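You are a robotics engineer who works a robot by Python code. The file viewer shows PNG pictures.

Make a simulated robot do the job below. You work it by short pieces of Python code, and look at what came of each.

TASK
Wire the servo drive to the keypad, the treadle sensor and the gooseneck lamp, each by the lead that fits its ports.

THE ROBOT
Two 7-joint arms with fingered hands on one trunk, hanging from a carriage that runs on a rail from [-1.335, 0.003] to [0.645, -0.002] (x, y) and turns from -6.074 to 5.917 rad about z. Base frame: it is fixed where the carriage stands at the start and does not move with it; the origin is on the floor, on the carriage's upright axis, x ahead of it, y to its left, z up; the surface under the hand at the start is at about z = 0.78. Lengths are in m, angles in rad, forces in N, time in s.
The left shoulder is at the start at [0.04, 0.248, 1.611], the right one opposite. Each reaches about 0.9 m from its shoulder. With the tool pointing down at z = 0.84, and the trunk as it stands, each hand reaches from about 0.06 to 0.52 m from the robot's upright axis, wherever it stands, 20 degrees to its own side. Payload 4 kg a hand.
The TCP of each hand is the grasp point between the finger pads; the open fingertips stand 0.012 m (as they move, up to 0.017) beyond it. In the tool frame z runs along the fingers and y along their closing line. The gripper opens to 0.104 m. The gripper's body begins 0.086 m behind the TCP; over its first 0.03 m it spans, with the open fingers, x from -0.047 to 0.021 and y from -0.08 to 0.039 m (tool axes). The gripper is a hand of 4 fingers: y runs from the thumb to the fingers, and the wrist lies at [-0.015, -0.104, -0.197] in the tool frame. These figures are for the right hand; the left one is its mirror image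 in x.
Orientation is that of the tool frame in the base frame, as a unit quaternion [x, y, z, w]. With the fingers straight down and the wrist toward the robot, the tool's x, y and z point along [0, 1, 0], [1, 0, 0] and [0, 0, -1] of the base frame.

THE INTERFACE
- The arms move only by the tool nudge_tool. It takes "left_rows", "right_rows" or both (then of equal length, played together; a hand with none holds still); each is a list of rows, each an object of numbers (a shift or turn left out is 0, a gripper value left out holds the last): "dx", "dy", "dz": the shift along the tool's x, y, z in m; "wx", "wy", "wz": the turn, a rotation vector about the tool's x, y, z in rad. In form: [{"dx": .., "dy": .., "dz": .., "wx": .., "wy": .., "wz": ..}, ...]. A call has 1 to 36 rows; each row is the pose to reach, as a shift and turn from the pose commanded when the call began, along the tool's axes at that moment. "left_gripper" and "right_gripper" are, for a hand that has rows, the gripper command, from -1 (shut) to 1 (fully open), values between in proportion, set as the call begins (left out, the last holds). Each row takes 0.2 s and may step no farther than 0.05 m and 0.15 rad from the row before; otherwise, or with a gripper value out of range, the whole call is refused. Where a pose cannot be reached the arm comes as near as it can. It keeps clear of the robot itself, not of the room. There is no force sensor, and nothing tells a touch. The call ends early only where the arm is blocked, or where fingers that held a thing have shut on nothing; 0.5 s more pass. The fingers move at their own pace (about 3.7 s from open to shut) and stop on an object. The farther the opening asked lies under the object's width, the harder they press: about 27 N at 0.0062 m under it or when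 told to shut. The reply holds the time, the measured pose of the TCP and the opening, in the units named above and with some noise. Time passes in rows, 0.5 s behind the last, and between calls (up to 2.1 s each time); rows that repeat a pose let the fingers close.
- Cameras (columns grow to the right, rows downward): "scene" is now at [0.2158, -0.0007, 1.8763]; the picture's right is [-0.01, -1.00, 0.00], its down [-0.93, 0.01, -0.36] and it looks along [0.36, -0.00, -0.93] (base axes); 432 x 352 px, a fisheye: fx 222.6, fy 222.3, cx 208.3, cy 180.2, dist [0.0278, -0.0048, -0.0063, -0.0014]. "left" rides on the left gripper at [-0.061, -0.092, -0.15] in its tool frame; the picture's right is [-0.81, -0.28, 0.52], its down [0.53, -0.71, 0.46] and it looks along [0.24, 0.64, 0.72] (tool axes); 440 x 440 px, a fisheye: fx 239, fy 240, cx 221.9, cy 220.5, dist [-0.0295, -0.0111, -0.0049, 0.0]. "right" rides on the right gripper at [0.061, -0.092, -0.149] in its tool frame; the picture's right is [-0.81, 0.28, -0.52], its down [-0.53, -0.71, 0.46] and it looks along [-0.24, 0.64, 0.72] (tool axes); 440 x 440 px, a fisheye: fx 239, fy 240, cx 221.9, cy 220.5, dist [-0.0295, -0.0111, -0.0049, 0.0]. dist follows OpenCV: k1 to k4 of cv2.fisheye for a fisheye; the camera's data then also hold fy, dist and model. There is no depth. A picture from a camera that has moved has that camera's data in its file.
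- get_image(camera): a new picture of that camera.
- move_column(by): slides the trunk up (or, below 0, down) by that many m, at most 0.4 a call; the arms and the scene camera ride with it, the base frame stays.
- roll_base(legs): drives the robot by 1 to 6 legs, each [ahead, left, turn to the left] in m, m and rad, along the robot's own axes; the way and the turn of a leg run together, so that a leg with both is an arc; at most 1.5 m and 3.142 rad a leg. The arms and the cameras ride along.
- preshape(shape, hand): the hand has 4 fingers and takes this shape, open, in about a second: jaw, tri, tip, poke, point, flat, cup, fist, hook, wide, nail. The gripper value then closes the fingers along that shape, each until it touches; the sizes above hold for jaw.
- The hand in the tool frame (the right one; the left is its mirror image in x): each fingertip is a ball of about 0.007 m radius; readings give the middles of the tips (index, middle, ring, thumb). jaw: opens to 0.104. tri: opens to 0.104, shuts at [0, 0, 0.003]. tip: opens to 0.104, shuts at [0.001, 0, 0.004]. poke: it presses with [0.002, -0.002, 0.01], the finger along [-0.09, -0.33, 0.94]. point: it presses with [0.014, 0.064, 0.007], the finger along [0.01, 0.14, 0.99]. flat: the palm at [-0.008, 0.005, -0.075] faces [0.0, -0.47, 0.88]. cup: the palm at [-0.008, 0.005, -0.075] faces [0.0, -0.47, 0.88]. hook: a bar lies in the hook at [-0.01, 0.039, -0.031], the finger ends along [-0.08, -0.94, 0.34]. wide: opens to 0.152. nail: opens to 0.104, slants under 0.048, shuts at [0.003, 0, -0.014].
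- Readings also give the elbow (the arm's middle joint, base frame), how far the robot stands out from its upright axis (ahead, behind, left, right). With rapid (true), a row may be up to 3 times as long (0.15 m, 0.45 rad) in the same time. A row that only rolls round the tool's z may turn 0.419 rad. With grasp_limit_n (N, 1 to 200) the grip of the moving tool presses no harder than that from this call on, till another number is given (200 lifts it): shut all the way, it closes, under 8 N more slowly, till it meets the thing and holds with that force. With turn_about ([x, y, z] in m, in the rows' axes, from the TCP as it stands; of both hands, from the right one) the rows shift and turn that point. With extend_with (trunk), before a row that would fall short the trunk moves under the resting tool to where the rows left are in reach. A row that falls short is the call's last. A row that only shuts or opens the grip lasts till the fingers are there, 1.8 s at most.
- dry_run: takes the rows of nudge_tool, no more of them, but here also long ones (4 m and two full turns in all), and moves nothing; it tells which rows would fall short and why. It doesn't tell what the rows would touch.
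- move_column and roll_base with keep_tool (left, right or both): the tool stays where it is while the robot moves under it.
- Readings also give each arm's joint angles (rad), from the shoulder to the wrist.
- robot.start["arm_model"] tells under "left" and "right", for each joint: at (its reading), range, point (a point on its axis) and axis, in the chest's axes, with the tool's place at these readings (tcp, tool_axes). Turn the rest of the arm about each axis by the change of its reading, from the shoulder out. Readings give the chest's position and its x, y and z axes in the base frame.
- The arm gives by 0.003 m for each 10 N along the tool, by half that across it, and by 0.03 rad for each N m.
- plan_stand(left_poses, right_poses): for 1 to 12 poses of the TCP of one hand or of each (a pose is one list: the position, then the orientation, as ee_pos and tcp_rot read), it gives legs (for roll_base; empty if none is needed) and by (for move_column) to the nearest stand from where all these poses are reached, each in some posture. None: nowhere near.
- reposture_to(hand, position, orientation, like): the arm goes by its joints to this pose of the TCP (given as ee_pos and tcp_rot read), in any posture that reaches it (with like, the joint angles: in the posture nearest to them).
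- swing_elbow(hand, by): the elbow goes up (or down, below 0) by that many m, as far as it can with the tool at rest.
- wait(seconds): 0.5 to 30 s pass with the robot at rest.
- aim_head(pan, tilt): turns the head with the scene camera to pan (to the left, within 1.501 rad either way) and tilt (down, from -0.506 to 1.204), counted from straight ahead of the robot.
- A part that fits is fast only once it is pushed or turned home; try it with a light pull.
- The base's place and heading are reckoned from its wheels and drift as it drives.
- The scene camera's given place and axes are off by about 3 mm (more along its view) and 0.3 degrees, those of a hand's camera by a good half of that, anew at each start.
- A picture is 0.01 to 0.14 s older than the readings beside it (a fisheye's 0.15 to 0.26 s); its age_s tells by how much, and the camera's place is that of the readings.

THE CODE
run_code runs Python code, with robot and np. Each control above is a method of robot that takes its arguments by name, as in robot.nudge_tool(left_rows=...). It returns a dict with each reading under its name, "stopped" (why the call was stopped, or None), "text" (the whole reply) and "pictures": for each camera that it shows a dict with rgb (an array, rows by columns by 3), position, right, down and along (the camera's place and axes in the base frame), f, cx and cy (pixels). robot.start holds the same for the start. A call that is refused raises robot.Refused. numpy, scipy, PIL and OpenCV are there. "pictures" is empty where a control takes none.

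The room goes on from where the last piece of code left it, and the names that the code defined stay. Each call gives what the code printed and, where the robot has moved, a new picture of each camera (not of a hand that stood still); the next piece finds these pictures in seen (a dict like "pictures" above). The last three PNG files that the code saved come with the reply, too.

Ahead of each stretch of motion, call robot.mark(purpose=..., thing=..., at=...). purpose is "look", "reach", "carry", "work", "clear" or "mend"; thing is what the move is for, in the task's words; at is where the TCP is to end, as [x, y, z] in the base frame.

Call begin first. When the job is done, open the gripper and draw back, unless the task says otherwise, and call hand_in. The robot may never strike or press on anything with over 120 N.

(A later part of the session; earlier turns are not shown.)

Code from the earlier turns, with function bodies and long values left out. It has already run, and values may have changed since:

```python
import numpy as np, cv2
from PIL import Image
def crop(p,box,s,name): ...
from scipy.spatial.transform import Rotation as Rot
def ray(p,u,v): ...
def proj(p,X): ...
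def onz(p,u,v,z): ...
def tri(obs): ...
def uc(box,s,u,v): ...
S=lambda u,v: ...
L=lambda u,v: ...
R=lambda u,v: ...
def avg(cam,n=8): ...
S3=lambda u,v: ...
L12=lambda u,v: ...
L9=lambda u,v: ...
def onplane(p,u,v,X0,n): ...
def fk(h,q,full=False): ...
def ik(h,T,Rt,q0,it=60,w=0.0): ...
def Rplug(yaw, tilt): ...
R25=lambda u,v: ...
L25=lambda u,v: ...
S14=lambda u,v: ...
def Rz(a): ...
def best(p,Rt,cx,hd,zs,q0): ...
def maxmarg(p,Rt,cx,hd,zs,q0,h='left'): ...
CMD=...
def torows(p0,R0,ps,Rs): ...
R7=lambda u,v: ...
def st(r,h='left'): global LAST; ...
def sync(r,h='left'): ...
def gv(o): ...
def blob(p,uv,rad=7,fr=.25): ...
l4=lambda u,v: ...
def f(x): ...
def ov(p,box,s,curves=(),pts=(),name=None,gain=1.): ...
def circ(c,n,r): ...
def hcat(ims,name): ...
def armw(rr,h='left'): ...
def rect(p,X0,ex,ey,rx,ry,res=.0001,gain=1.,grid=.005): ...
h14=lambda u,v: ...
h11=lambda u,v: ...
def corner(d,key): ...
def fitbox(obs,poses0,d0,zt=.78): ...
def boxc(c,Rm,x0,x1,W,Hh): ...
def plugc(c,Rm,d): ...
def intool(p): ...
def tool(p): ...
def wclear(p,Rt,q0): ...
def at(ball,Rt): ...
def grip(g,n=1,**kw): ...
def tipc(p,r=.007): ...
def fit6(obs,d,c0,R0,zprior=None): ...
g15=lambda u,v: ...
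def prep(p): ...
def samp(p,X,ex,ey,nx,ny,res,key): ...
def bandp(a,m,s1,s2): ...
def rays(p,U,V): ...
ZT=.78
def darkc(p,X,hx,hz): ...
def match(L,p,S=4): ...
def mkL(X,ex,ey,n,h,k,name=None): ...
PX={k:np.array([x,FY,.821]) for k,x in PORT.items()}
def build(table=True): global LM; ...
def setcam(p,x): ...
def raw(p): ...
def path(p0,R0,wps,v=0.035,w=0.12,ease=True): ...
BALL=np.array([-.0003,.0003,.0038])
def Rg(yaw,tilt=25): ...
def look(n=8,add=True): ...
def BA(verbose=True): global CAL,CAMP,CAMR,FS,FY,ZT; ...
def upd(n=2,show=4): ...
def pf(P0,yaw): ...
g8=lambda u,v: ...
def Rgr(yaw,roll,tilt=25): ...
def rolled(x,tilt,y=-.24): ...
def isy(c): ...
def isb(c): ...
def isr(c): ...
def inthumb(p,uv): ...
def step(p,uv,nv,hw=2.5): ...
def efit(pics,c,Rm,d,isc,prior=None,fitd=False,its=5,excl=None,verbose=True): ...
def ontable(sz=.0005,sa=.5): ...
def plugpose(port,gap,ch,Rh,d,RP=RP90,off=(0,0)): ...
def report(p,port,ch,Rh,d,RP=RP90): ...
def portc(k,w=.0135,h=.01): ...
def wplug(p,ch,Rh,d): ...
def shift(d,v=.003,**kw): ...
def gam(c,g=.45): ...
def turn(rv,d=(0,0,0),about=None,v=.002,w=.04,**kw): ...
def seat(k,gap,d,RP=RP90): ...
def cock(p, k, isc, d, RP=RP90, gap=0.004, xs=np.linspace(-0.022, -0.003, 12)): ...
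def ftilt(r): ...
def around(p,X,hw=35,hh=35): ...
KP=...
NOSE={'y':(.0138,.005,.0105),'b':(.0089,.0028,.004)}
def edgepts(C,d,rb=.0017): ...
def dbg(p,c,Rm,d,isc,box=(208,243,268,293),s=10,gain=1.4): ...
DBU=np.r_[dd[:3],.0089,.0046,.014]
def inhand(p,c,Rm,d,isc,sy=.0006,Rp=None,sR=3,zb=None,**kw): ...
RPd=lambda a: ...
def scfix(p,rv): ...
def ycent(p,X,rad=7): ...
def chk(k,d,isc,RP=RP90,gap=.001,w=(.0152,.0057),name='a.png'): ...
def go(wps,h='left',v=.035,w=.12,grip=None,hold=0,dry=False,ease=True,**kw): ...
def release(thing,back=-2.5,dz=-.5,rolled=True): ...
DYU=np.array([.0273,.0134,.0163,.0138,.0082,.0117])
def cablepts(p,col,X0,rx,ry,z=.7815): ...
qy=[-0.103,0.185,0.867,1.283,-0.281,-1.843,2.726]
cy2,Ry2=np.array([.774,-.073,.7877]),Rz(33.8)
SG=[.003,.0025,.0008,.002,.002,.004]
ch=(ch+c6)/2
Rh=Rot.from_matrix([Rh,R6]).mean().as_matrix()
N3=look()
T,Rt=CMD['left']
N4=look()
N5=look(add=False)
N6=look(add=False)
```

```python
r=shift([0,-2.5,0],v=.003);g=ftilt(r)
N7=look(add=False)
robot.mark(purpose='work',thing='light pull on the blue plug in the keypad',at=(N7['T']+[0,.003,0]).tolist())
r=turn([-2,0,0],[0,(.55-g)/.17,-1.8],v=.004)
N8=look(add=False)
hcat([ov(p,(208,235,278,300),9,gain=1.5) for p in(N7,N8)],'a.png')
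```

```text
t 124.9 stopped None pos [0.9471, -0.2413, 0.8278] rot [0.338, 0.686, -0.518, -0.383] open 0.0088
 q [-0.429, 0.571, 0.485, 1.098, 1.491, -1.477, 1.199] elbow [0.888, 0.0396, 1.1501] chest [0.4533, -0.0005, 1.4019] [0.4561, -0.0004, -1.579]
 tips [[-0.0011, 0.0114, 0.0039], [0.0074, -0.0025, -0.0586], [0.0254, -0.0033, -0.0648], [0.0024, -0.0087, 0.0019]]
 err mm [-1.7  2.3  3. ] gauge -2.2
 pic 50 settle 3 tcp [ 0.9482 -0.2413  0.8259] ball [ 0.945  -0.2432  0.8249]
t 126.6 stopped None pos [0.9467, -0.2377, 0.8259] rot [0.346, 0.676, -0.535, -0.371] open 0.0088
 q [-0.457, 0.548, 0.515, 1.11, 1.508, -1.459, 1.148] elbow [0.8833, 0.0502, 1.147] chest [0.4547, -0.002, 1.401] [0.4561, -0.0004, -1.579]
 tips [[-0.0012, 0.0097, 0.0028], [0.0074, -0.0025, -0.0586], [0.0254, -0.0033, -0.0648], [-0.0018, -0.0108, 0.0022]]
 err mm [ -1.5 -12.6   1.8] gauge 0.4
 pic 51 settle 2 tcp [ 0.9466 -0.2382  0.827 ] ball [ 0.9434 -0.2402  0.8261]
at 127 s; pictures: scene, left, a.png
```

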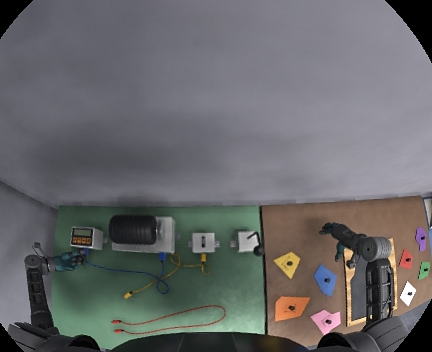

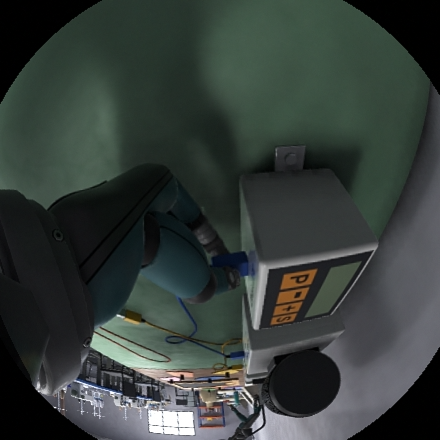

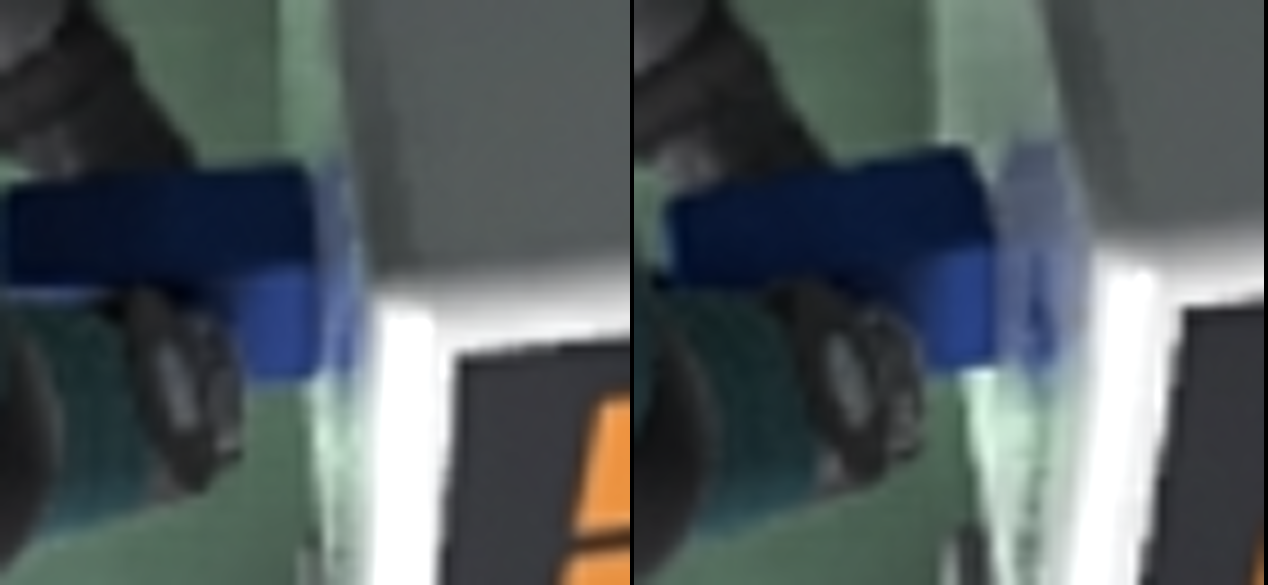

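```python
r=release('blue plug in the keypad port',back=-2)
N9=look();N9['sg']=SG;upd(1,1)
ims=[ov(N9,around(N9,PX['key']+[0,.015,0]),9,seat('key',.0,DBU),gain=1.5)]
KIND='y'
CMD['left']=(N9['T'],N9['R'])
gy=cy2+Ry2@[-.0145,0,0]
robot.mark(purpose='reach',thing='treadle sensor lead (yellow), second plug',at=at([gy[0],gy[1],.791],Rgr(33,0,20))[0].tolist())
r=go([at([1.025,-.14,.88],Rgr(-70,-35,24)),at([gy[0]+.28,gy[1]-.008,.85],Rgr(20,0,20))],w=.135,grip=gv(.023))
if r and not r['stopped']:
    r=robot.roll_base(legs=[[0,-.28,0]],keep_tool='right');st(r);print(r['right_ee_pos'],r['right_elbow'],r['stands out'],ftilt(r))
    Y1=look();Y1['sg']=[.004,.003,.001,.002,.002,.005];upd(2,1)
    bx=around(Y1,gy,50,50);ims.append(ov(Y1,bx,6.3,plugc(cy2,Ry2,DYU),gain=1.3))
hcat(ims,'a.png')
```

```text
t 127.9 stopped None pos [0.9494, -0.2376, 0.8253] rot [0.345, 0.677, -0.535, -0.371] open 0.0244
 q [-0.45, 0.552, 0.511, 1.101, 1.506, -1.461, 1.148] elbow [0.8857, 0.0489, 1.1452] chest [0.4547, -0.0017, 1.401] [0.4561, -0.0004, -1.579]
 tips [[0.0008, 0.0176, 0.0038], [0.0088, -0.0036, -0.0499], [0.0254, -0.0077, -0.0564], [-0.0007, -0.0198, 0.0023]]
 err mm [ 2.8  2.6 -1.2] gauge 0.0
t 129.5 stopped None pos [0.9976, -0.1919, 0.8623] rot [0.406, 0.667, -0.548, -0.3] open 0.0249
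 q [-0.634, 0.534, 0.695, 1.227, 1.546, -1.422, 1.011] elbow [0.884, 0.0952, 1.1714] chest [0.4546, -0.0018, 1.401] [0.4561, -0.0004, -1.579]
 tips [[0.0008, 0.0176, 0.0038], [0.0092, -0.004, -0.0468], [0.0254, -0.0077, -0.0564], [-0.0007, -0.0198, 0.0023]]
 err mm [1.  3.3 0.8] gauge 0.1
 pic 52 settle 1 tcp [ 0.997  -0.1928  0.8615] ball [ 0.994  -0.1949  0.8604]
med err face 0.13 table 0.11 CAL [-0.8 -2.5 -1.1  0.9  1.3  4. ] sd [0.4 0.3 0.3 0.8 0.7 0.8 0.3 0.8 0.4] FY,FS,ZT [-0.2557 -0.0044  0.7789]
46 [ 0.5 -0.1  0.1 -0.1 -1.7 -0.6] ee [0.6 0.9 0.8] n 7 1
{'key': [0.9432, -0.257, 0.8242], 'dL': [0.7688, -0.2562, 0.8245], 'dT': [0.6936, -0.2559, 0.8245], 'dK': [0.6188, -0.2555, 0.8242], 'tre': [0.4643, -0.2548, 0.8241], 'lamp': [0.3039, -0.2541, 0.8244]}
t 134.3 stopped None pos [1.0423, -0.0894, 0.8531] rot [-0.206, 0.963, 0.058, 0.166] open 0.0258
 q [-0.19, 0.065, 0.866, 1.578, -0.414, -1.997, 2.71] elbow [0.7441, -0.002, 1.08] chest [0.4546, -0.0016, 1.4014] [0.4561, -0.0004, -1.579]
 tips [[-0.0009, 0.0187, 0.0038], [0.0087, -0.0031, -0.0466], [0.0254, -0.0077, -0.0564], [-0.0007, -0.0198, 0.0023]]
 err mm [ 1.6  0.7 -0.4] gauge -0.1
t 140.5 stopped None pos [0.7595, -0.089, 0.8516] rot [-0.205, 0.963, 0.058, 0.166] open 0.0258
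 q [-0.188, 0.066, 0.866, 1.578, -0.414, -1.997, 2.709] elbow [0.4661, -0.0014, 1.0821] chest [0.1716, -0.0001, 1.4006] [0.1725, -0.0003, -1.574]
 tips [[-0.0009, 0.0187, 0.0038], [0.0087, -0.0031, -0.0466], [0.0254, -0.0077, -0.0564], [-0.0007, -0.0198, 0.0023]]
[0.0097, -0.2447, 0.9167] [-0.127, 0.1333, 1.1295] [0.332, 0.205, 0.659, 0.365] 0.0
 pic 53 settle 1 tcp [ 0.7589 -0.0911  0.8518] ball [ 0.7601 -0.09    0.8483]
med err face 0.14 table 0.116 CAL [-0.8 -2.4 -1.2  1.2  1.2  4. ] sd [0.4 0.3 0.3 0.8 0.7 0.8 0.3 0.8 0.4] FY,FS,ZT [-0.2557 -0.0044  0.7789]
47 [ 2.7  2.  -0.4 -0.7 -0.4 -0.5] ee [ 0.6  2.1 -0.2] n 0 11
{'key': [0.9431, -0.2569, 0.8241], 'dL': [0.7688, -0.2562, 0.8245], 'dT': [0.6936, -0.2558, 0.8245], 'dK': [0.6188, -0.2555, 0.8243], 'tre': [0.4643, -0.2548, 0.8241], 'lamp': [0.3038, -0.2541, 0.8244]}
at 140 s; pictures: scene, left, a.png
```

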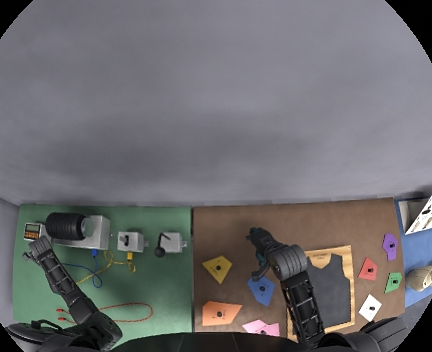

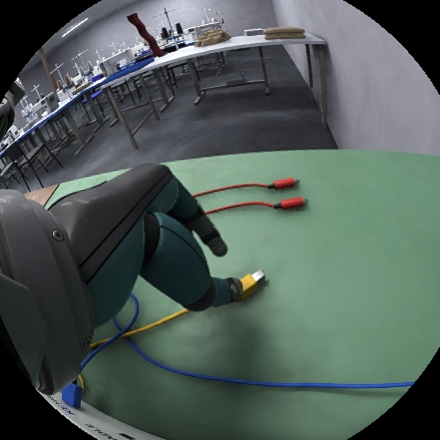

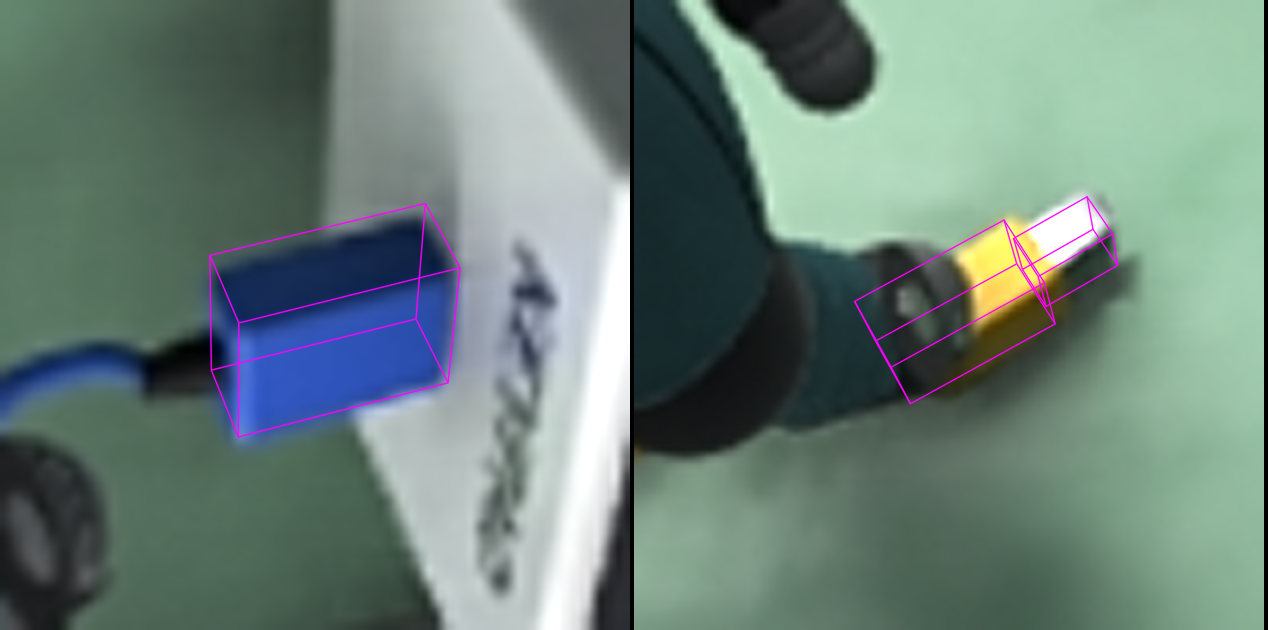

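```python
NOSE['y']=(.0125,.0045,.0095);DYU[3]=.0125
c_,R_,_=efit([Y1],cy2+[.001,.001,0],Ry2,DYU,isy,ontable(.0003,.3),its=5)
yw=np.degrees(np.arctan2(R_[1,0],R_[0,0]))
CMD['left']=(Y1['T'],Y1['R'])
gy=c_+R_@[-.0155,0,0];gy[2]=ZT+.0103
tg=at(gy,Rgr(yw-2,0,21));cl=wclear(*tg,qy);print(cl)
assert cl[0]>.012
r=go([at(gy+[0,-.001,.02],Rgr(yw-3,0,21)),tg],v=[.016,.01],w=.08)
if r:
  Y2=look();Y2['sg']=SG;upd(1,1)
  c_,R_,_=efit([Y2],c_,R_,DYU,isy,ontable(.0003,.3),its=4)
  bl=[R_.T@(Y2['T']+Y2['R']@t-c_)*1e3 for t in Y2['tips'][[0,3]]];print(bl)
  m=(bl[0]+bl[1])/2
  ims=[dbg(Y2,c_,R_,DYU,isy)]
  if abs(m[1])<3 and -1<m[2]<3.3 and -18<m[0]<-13:
    r=grip(-1,grasp_limit_n=7.5)
    Y3=look(add=False)
    ch0=Y2['R'].T@(c_-Y2['T']);Rh0=Y2['R'].T@R_;zb=(Rh0.T@(BALL-ch0))[2]-.0002;print(zb,Rot.from_matrix(Rh0).as_euler('ZYX',degrees=True))
    ch,Rh=inhand(Y3,ch0+Rh0@[.001,m[1]*1e-3,0],Rh0,DYU,isy,Rp=Rh0,zb=zb)
    ims.append(dbg(intool(Y3),ch,Rh,DYU,isy))
  hcat(ims,'a.png')
```

```text
c [ 0.7761 -0.0711  0.7871] ypr [39. -0. -0.] d [27.3 13.4 16.3 12.5  8.2 11.7] n 43 rms 0.88 sd [0.1 0.2 0.3] [0.3 0.3 0.6]
(np.float64(0.018), array([-0.06,  0.15,  0.96,  1.23, -0.35, -1.92,  2.97]), np.float64(0.0))
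t 142.5 stopped None pos [0.762, -0.0827, 0.795] rot [-0.347, 0.92, 0.081, 0.166] open 0.0258
 q [0.077, 0.07, 1.15, 1.241, -0.606, -1.855, 2.841] elbow [0.4708, -0.0798, 1.0827] chest [0.1718, -0.0001, 1.4009] [0.1725, -0.0003, -1.574]
 tips [[-0.0009, 0.0187, 0.0038], [0.0087, -0.0031, -0.0466], [0.0254, -0.0077, -0.0564], [-0.0007, -0.0198, 0.0023]]
 err mm [-1.1 -0.5  2.4] gauge -0.1
 pic 54 settle 1 tcp [ 0.7622 -0.0836  0.7953] ball [ 0.7631 -0.0822  0.7919]
med err face 0.135 table 0.105 CAL [-0.9 -2.5 -1.1  0.9  1.2  3.8] sd [0.4 0.3 0.3 0.7 0.6 0.8 0.3 0.8 0.4] FY,FS,ZT [-0.2557 -0.0044  0.779 ]
48 [ 0.8  0.9 -1.2 -1.   0.1  1.7] ee [-0.2  0.9 -0.3] n 0 12
{'key': [0.9432, -0.257, 0.8242], 'dL': [0.7688, -0.2562, 0.8245], 'dT': [0.6937, -0.2559, 0.8246], 'dK': [0.6188, -0.2556, 0.8242], 'tre': [0.4643, -0.2549, 0.8241], 'lamp': [0.3038, -0.2542, 0.8243]}
c [ 0.7761 -0.0711  0.7872] ypr [39.7 -0.1  0.2] d [27.3 13.4 16.3 12.5  8.2 11.7] n 52 rms 0.73 sd [0.1 0.2 0.3] [0.3 0.3 0.3]
[array([-15.9808,  18.3736,   4.3463]), array([-15.331 , -20.1505,   4.4495])]
at 143 s; pictures: scene, left, a.png
```

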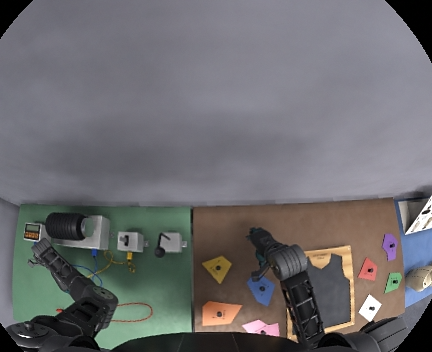

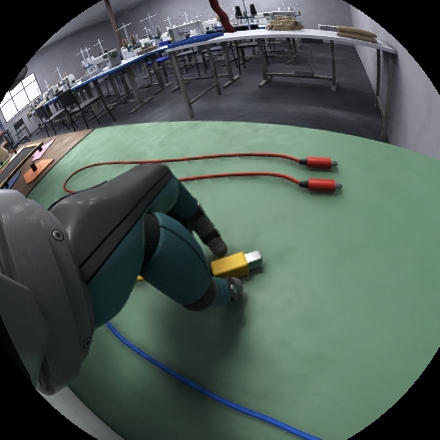

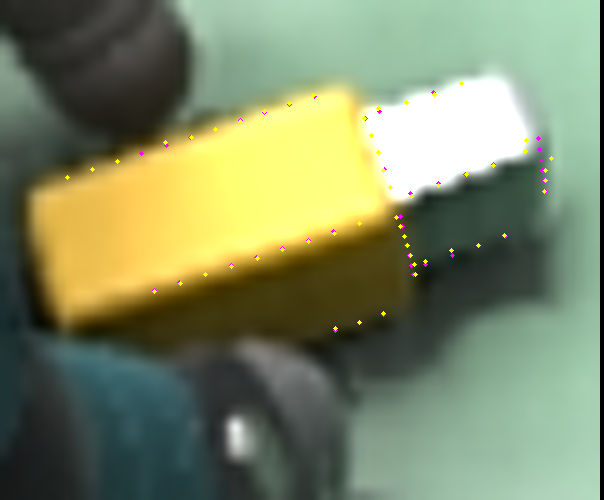

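```python
CMD['left']=(Y2['T'],Y2['R'])
r=turn(R_[:,0]*1.5,R_[:,1]*1.0+[0,0,-2.5],v=.003)
Y2=look();Y2['sg']=SG;upd(1,1)
c_,R_,_=efit([Y2],c_,R_,DYU,isy,ontable(.0003,.3),its=3)
bl=[R_.T@(Y2['T']+Y2['R']@t-c_)*1e3 for t in Y2['tips'][[0,3]]];print(bl);m=(bl[0]+bl[1])/2
r=grip(-1,grasp_limit_n=7.5)
Y3=look(add=False)
ch0=Y2['R'].T@(c_-Y2['T']);Rh0=Y2['R'].T@R_;zb=(Rh0.T@(BALL-ch0))[2]-.0002;print(zb,Rot.from_matrix(Rh0).as_euler('ZYX',degrees=True))
ch,Rh=inhand(Y3,ch0+Rh0@[.001,m[1]*1e-3,0],Rh0,DYU,isy,Rp=Rh0,zb=zb)
hcat([dbg(Y2,c_,R_,DYU,isy,gain=1.1),dbg(intool(Y3),ch,Rh,DYU,isy,gain=1.1)],'a.png')
tg=plugpose('dT',-.0125,ch,Rh,DYU,RP=RPd(1.5))
for nm,X in KP.items():print(nm,tg[0]+tg[1]@X)
Image.fromarray(rect(Y1,[.7,-.1,.782],[1,0,0],[0,1,0],(-.12,.25),(-.16,.1),res=.0004,grid=.05,gain=1.3)).save('b.png')
```

```text
t 143.4 stopped None pos [0.7621, -0.0834, 0.7939] rot [-0.344, 0.92, 0.095, 0.162] open 0.0242
 q [0.131, 0.07, 1.21, 1.201, -0.698, -1.838, 2.806] elbow [0.4686, -0.0943, 1.0831] chest [0.1719, -0.0003, 1.4006] [0.1725, -0.0003, -1.574]
 tips [[-0.0009, 0.0187, 0.0038], [0.0087, -0.0031, -0.0466], [0.0254, -0.0077, -0.0564], [-0.0006, -0.0182, 0.0032]]
 err mm [-0.3 -1.4  2.3] gauge 0.1
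 pic 55 settle 6 tcp [ 0.7641 -0.0841  0.7937] ball [ 0.765  -0.0826  0.7903]
med err face 0.131 table 0.117 CAL [-0.8 -2.6 -1.   1.2  1.5  4. ] sd [0.4 0.3 0.3 0.7 0.6 0.8 0.3 0.8 0.4] FY,FS,ZT [-0.2557 -0.0044  0.779 ]
49 [-0.6  1.4 -1.  -0.5  0.3 -0.8] ee [-2.   0.7  0.2] n 0 13
{'key': [0.943, -0.257, 0.8242], 'dL': [0.7687, -0.2563, 0.8246], 'dT': [0.6936, -0.2559, 0.8246], 'dK': [0.6187, -0.2556, 0.8244], 'tre': [0.4642, -0.2549, 0.8242], 'lamp': [0.3035, -0.2542, 0.8244]}
c [ 0.7761 -0.0711  0.7872] ypr [39.3 -0.1  0.2] d [27.3 13.4 16.3 12.5  8.2 11.7] n 51 rms 0.71 sd [0.1 0.2 0.3] [0.3 0.3 0.4]
[array([-15.6569,  17.8925,   3.4368]), array([-14.668 , -18.9571,   1.6512])]
t 144.9 stopped None pos [0.7628, -0.0839, 0.7925] rot [-0.344, 0.92, 0.095, 0.162] open 0.0117
 q [0.131, 0.07, 1.21, 1.199, -0.698, -1.836, 2.808] elbow [0.4714, -0.0966, 1.0846] chest [0.172, -0.0004, 1.4006] [0.1725, -0.0003, -1.574]
 tips [[-0.0017, 0.0129, 0.004], [0.0084, -0.0029, -0.0518], [0.0252, -0.0074, -0.0609], [-0.0019, -0.0114, 0.0026]]
 pic 56 settle 1 tcp [ 0.7637 -0.0842  0.7909] ball [ 0.7646 -0.0827  0.7875]
0.0019058336011896935 [-177.5326  -20.9592  175.6394]
c [-0.0144  0.0003  0.0106] ypr [-179.1  -20.8  177.6] d [27.3 13.4 16.3 12.5  8.2 11.7] n 45 rms 0.76 sd [0.2 0.3 0.5] [0.8 0.7 0.5]
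  balls in plug frame [-14.5  12.3   2.1] [-14.4 -12.    2.6] cam [ -11.7 -100.6  163.9]
pip [ 0.7326 -0.2246  0.7859]
kn_i [ 0.7741 -0.2216  0.7885]
kn_r [ 0.7574 -0.1777  0.7897]
cam [ 0.858  -0.2471  0.9262]
wrist [ 0.8731 -0.159   0.9399]
thenar [ 0.7622 -0.2406  0.8484]
at 145 s; pictures: scene, left, a.png, b.png
```

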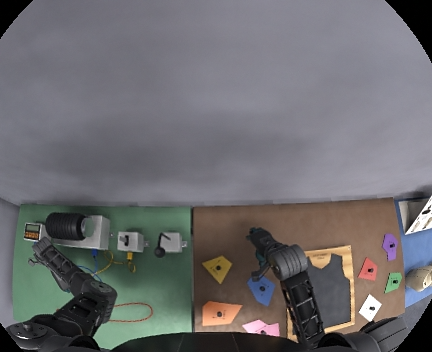

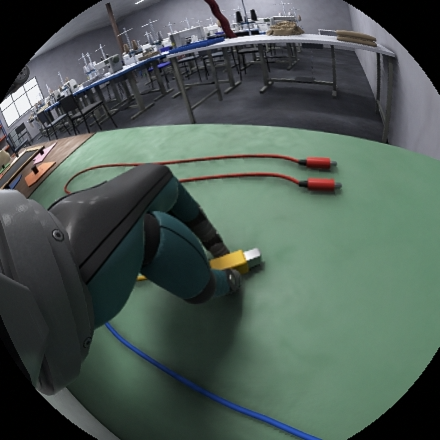

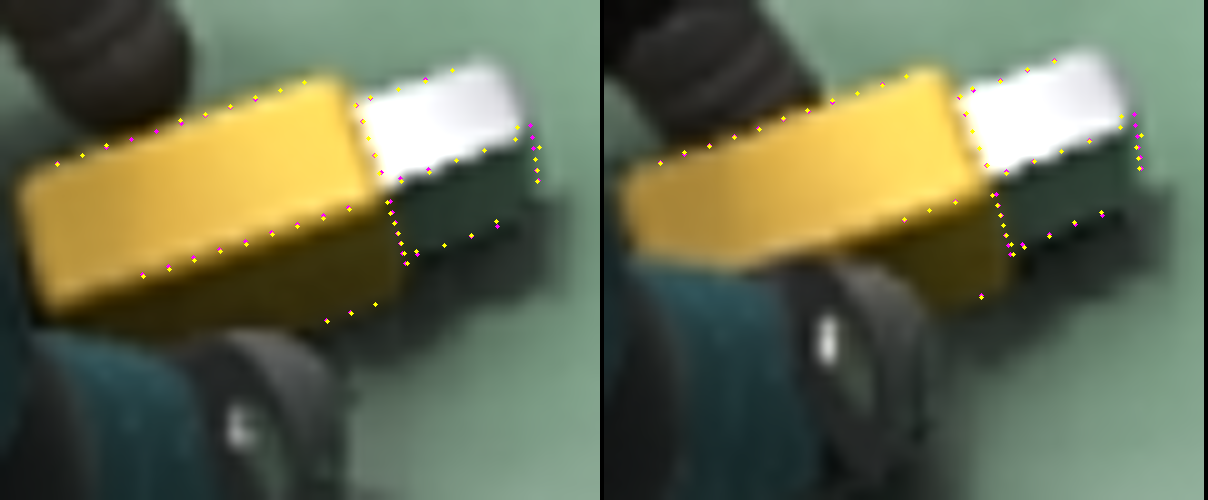

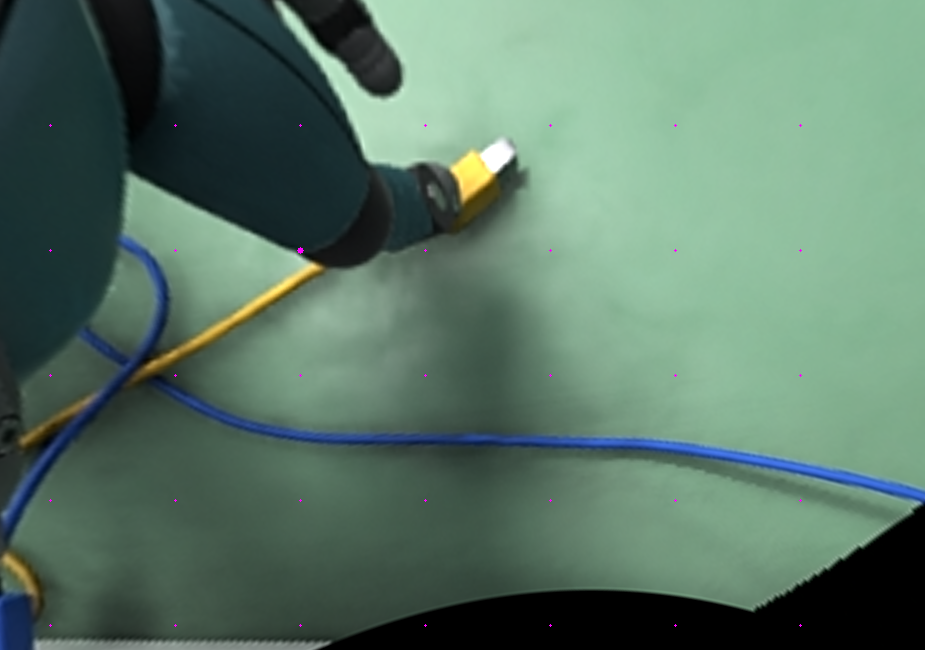

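```python
chg,Rhg=ch.copy(),Rh.copy()
CMD['left']=(Y2['T'],Y2['R'])
tg=plugpose('dT',.028,ch,Rh,DYU,RP=RPd(1.5),off=(0,.008))
robot.mark(purpose='carry',thing='treadle sensor lead (yellow), second plug, to the drive TREADLE port',at=plugpose('dT',0,ch,Rh,DYU)[0].tolist())
w=[(Y2['T']+[0,0,.035],Y2['R']),at([.735,-.10,.85],Rgr(-25,0,21)),at([.705,-.14,.855],Rgr(-80,-35,21)),tg]
go(w+[plugpose('dT',-.03,ch,Rh,DYU,RP=RPd(5))],dry=True,v=.05,w=.2)
r=go(w,v=[.015,.03,.03,.02],w=.13,grip=-1,grasp_limit_n=12)
if r:
    Y4=look();Y4['sg']=SG;upd(2,1)
    ch,Rh=inhand(Y4,ch,Rh,DYU,isy,Rp=Rhg,sR=2,zb=zb);report(Y4,'dT',ch,Rh,DYU)
    hcat([ov(Y4,(208,215,308,305),6,wplug(Y4,ch,Rh,DYU)+portc('dT',.013,.0092),gain=1.5),dbg(intool(Y4),ch,Rh,DYU,isy)],'a.png')
```

```text
20 rows every row is in reach
left fingertips at the last pose, as now bent (base frame): [[0.694, -0.257, 0.813], [0.742, -0.229, 0.833], [0.745, -0.212, 0.839], [0.695, -0.26, 0.838]]
t 151.3 stopped None pos [0.6966, -0.198, 0.8322] rot [0.404, 0.602, -0.561, -0.399] open 0.0112
 q [-0.37, 0.635, 0.508, 0.812, 1.581, -1.592, 0.777] elbow [0.6263, 0.0209, 1.1551] chest [0.1718, -0.0001, 1.4008] [0.1725, -0.0003, -1.574]
 tips [[-0.0017, 0.0129, 0.004], [0.0079, -0.0016, -0.0579], [0.0265, -0.0042, -0.0649], [-0.0009, -0.0113, 0.0036]]
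 err mm [-1.7  0.2 -1.9] gauge -0.1
 pic 57 settle 5 tcp [ 0.6958 -0.1988  0.8321] ball [ 0.6923 -0.2004  0.8316]
med err face 0.144 table 0.107 CAL [-0.9 -2.5 -1.   0.9  1.5  3.6] sd [0.4 0.3 0.3 0.7 0.6 0.8 0.3 0.8 0.3] FY,FS,ZT [-0.2558 -0.0044  0.7791]
50 [ 0.9  0.8 -0.1 -0.8 -0.7 -2.2] ee [0.8 0.8 0.1] n 9 1
{'key': [0.9432, -0.2571, 0.8241], 'dL': [0.7687, -0.2563, 0.8246], 'dT': [0.6936, -0.256, 0.8246], 'dK': [0.6188, -0.2556, 0.8242], 'tre': [0.4643, -0.2549, 0.8242], 'lamp': [0.3037, -0.2542, 0.8244]}
c [-0.0144 -0.0004  0.0107] ypr [-176.7  -20.4  176.3] d [27.3 13.4 16.3 12.5  8.2 11.7] n 42 rms 0.82 sd [0.2 0.3 0.5] [0.9 0.7 0.6]
  balls in plug frame [-14.9  12.4   2.4] [-14.5 -11.8   1.4] cam [  -6.6 -101.4  163.3]
  tip-port mm [-1.69 28.24  7.15] ang(x,y,z) deg [-0.8  0.3  0.3]
at 152 s; pictures: scene, left, a.png
```

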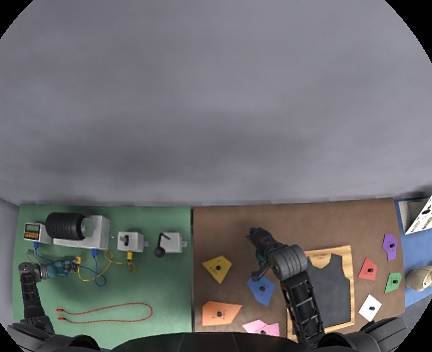

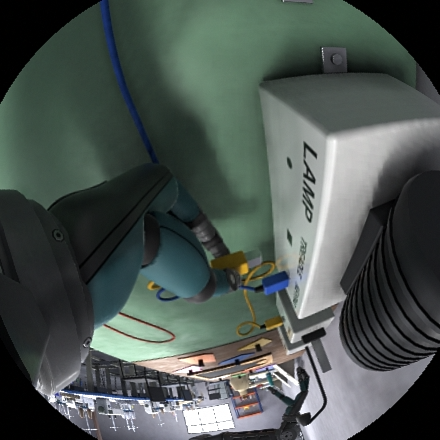

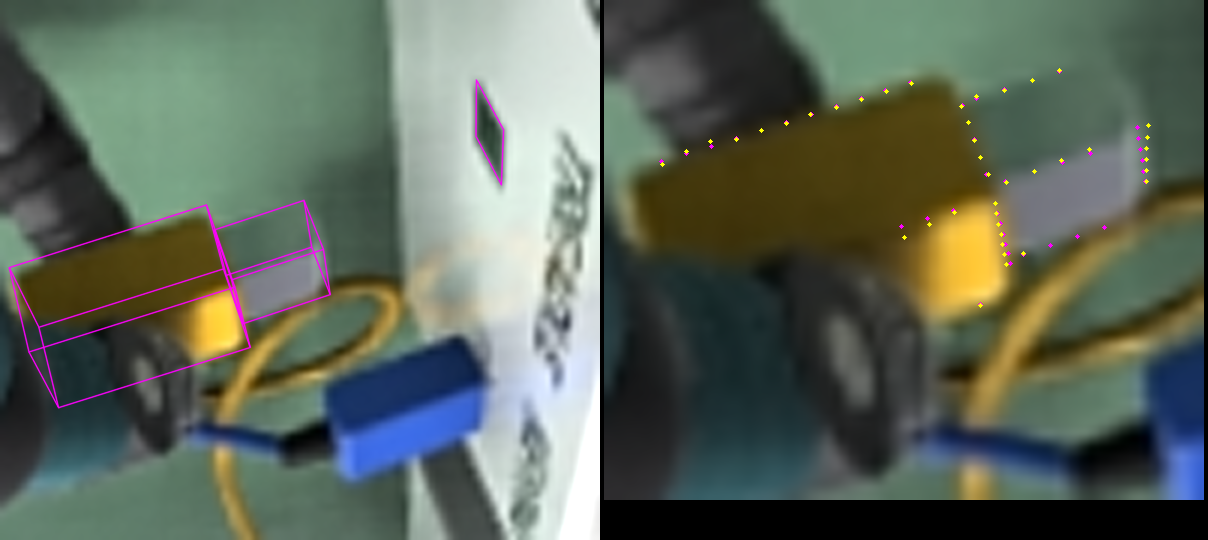

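```python
CMD['left']=(Y4['T'],Y4['R'])
tg=plugpose('dT',.005,ch,Rh,DYU,RP=RPd(.5))
r=go([(tg[0]+[0,.007,.001],tg[1]),tg],v=[.01,.005],w=.05)
Y5=look();Y5['sg']=SG;upd(2,1);CMD['left']=(Y5['T'],Y5['R'])
e=report(Y5,'dT',ch,Rh,DYU)
c3,R3=inhand(Y5,ch,Rh,DYU,isy,Rp=Rh,sR=2,zb=zb);report(Y5,'dT',c3,R3,DYU)
hcat([ov(Y5,(215,235,285,300),9,gain=1.5),ov(Y5,(215,235,285,300),9,wplug(Y5,ch,Rh,DYU)+portc('dT',.013,.0092),gain=1.5)],'a.png')
```

```text
t 152.8 stopped None pos [0.6985, -0.2202, 0.8262] rot [0.4, 0.607, -0.556, -0.402] open 0.0105
 q [-0.276, 0.654, 0.459, 0.733, 1.55, -1.588, 0.787] elbow [0.6268, -0.0011, 1.1549] chest [0.1717, -0.0001, 1.4008] [0.1725, -0.0003, -1.574]
 tips [[-0.0017, 0.0129, 0.004], [0.0079, -0.0016, -0.0579], [0.0265, -0.0042, -0.0649], [-0.0009, -0.0113, 0.0036]]
 err mm [-0.   1.1  0.6] gauge -0.1
 pic 58 settle 1 tcp [ 0.6994 -0.2199  0.8248] ball [ 0.6959 -0.2215  0.8242]
med err face 0.139 table 0.108 CAL [-0.9 -2.5 -1.   0.7  1.5  3.6] sd [0.4 0.3 0.3 0.7 0.6 0.8 0.3 0.8 0.3] FY,FS,ZT [-0.2558 -0.0044  0.7792]
51 [-1.2 -1.   0.8  0.  -0.8 -2.4] ee [-0.9 -0.3  1.4] n 6 1
{'key': [0.9433, -0.2571, 0.8241], 'dL': [0.7687, -0.2563, 0.8246], 'dT': [0.6936, -0.256, 0.8245], 'dK': [0.6188, -0.2556, 0.8242], 'tre': [0.4643, -0.2549, 0.8241], 'lamp': [0.3038, -0.2542, 0.8244]}
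  tip-port mm [-0.3  5.3  0.1] ang(x,y,z) deg [0.4 0.2 0.2]
c [-0.0143 -0.0003  0.0106] ypr [-176.4  -20.1  177.6] d [27.3 13.4 16.3 12.5  8.2 11.7] n 41 rms 0.75 sd [0.2 0.3 0.5] [0.8 0.7 0.5]
  balls in plug frame [-14.9  12.3   2.1] [-14.3 -11.9   1.7] cam [ -5.2 -97.6 165.7]
  tip-port mm [-0.2   5.37  0.08] ang(x,y,z) deg [ 0.1 -1.2  0.5]
at 153 s; pictures: scene, left, a.png
```

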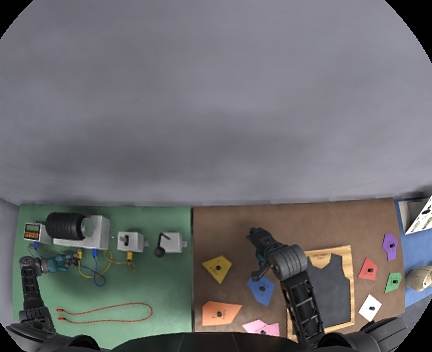

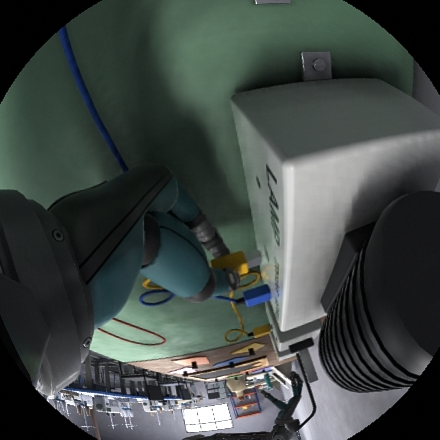

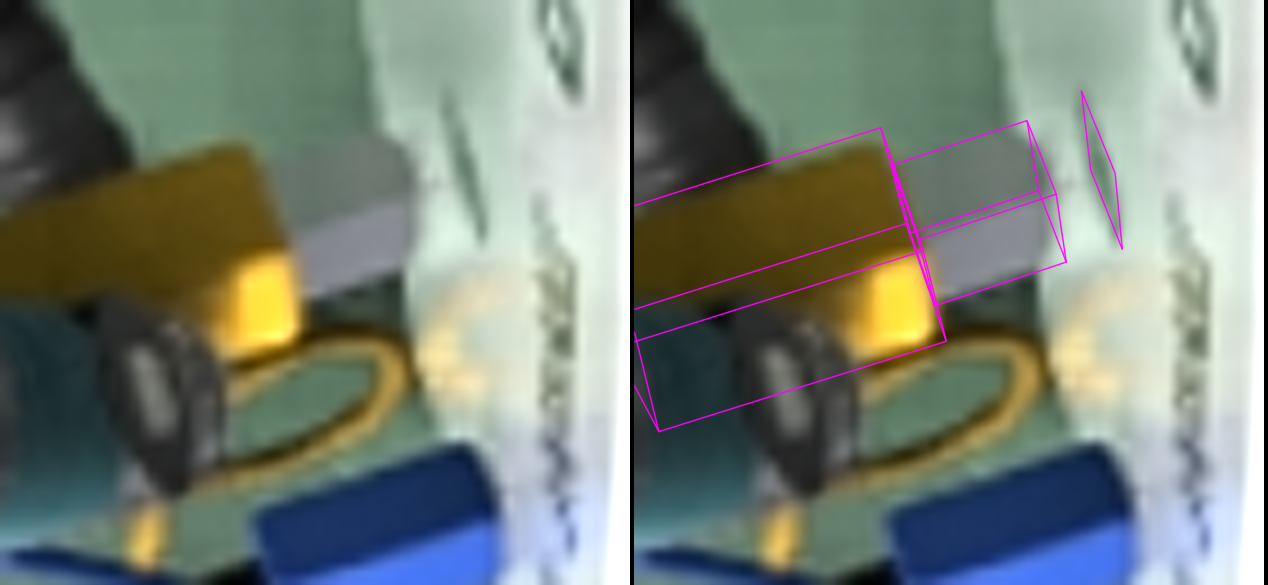

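```python
robot.mark(purpose='work',thing='yellow plug into the drive TREADLE port',at=(Y5['T']+[0,-.018,0]).tolist())
T,Rt=CMD['left']
def tw(T,Rt,rv,d):
    A=T+Rt@BALL;Q=Rot.from_rotvec(np.radians(rv)).as_matrix();return (A+Q@(T-A)+np.array(d)*1e-3,Q@Rt)
r=go([tw(T,Rt,[0,0,0],[.2,-4,0]),tw(T,Rt,[0,0,0],[.2,-9,0]),tw(T,Rt,[1,0,0],[0,-15,.4])],v=.003,grip=-1,grasp_limit_n=18)
Y6=look();Y6['sg']=SG;upd(1,1);CMD['left']=(Y6['T'],Y6['R']);report(Y6,'dT',ch,Rh,DYU);cock(Y6,'dT',isy,DYU,gap=.008)
hcat([ov(Y6,(208,235,278,300),9,gain=1.5),ov(Y6,(208,235,278,300),9,wplug(Y6,ch,Rh,DYU)+portc('dT',.013,.0092),gain=1.5)],'a.png')
```

```text
t 154.5 stopped None pos [0.6999, -0.2297, 0.8247] rot [0.396, 0.615, -0.546, -0.408] open 0.0104
 q [-0.234, 0.668, 0.433, 0.709, 1.527, -1.592, 0.815] elbow [0.6322, -0.013, 1.1554] chest [0.1714, 0.0015, 1.4012] [0.1725, -0.0003, -1.574]
 tips [[-0.0007, 0.0131, 0.0038], [0.0079, -0.0016, -0.0579], [0.0261, -0.0032, -0.0658], [0.0017, -0.0091, 0.0023]]
 err mm [ 1.8  6.3 -1.3] gauge -1.5
 pic 59 settle 2 tcp [ 0.7004 -0.2303  0.8251] ball [ 0.697  -0.2319  0.8246]
med err face 0.143 table 0.117 CAL [-1.  -2.6 -1.   0.6  1.4  3.5] sd [0.4 0.3 0.3 0.7 0.6 0.8 0.3 0.8 0.3] FY,FS,ZT [-0.2558 -0.0044  0.7792]
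52 [-0.6  0.6 -0.2 -0.1 -0.6 -3.3] ee [-0.5  0.6 -0.4] n 1 1
{'key': [0.9433, -0.2571, 0.8241], 'dL': [0.7687, -0.2563, 0.8246], 'dT': [0.6936, -0.256, 0.8245], 'dK': [0.6188, -0.2557, 0.8241], 'tre': [0.4643, -0.255, 0.8241], 'lamp': [0.3038, -0.2543, 0.8244]}
  tip-port mm [ 1.23 -3.4  -1.37] ang(x,y,z) deg [ 2.   0.1 -0. ]
  cock deg (+ = tip toward index side) -6.9 front offset mm -0.44
at 155 s; pictures: scene, left, a.png
```

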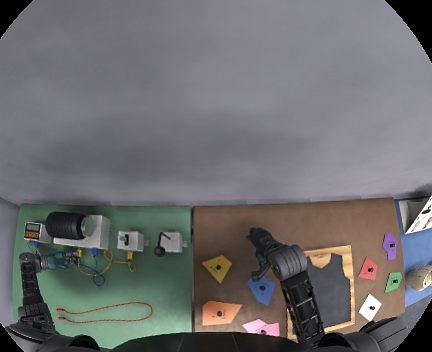

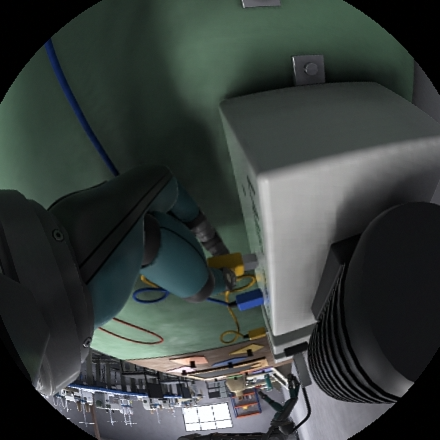

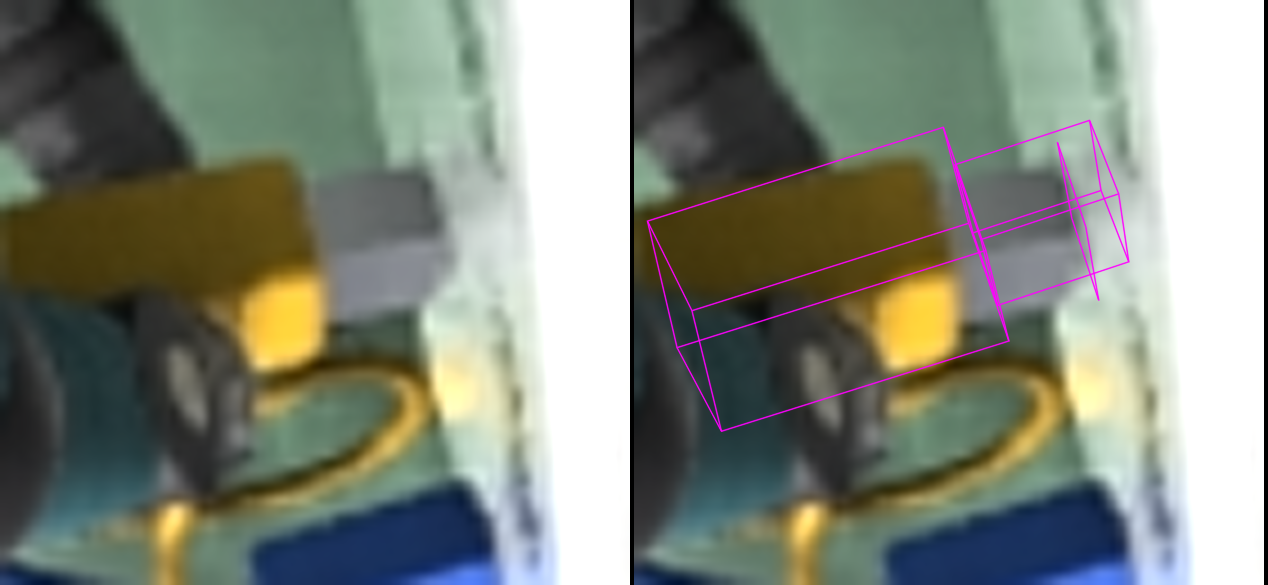

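```python
import inspect
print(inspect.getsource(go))
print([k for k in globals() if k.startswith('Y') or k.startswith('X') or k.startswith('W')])
p=Y6
Image.fromarray(cv2.resize(p['rgb'],None,fx=2,fy=2,interpolation=cv2.INTER_CUBIC)).save('a.png')
bx=around(p,PX['dT'],40,40)
hcat([ov(Y5,around(Y5,PX['dT'],40,40),8,gain=1.3),ov(p,bx,8,gain=1.3)],'b.png')
hcat([ov(Y5,around(Y5,PX['dT'],40,40),8,portc('dT',.0092,.013)+wplug(Y5,ch,Rh,DYU),gain=1.3),ov(p,bx,8,portc('dT',.0092,.013)+wplug(p,ch,Rh,DYU),gain=1.3)],'c.png')
print(LAST['left_opening'],ftilt(LAST))
```

```text
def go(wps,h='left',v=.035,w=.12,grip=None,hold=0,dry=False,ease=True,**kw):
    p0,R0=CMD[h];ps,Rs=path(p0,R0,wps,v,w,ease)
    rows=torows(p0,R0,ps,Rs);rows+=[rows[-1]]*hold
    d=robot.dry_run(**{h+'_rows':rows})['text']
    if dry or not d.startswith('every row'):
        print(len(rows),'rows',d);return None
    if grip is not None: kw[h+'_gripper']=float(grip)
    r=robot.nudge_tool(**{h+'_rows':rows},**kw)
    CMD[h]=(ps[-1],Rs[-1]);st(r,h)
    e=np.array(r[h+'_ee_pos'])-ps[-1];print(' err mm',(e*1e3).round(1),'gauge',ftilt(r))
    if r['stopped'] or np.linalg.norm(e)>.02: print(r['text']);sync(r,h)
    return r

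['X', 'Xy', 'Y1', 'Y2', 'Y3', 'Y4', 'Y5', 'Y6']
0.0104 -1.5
at 155 s; pictures: a.png, b.png, c.png
```

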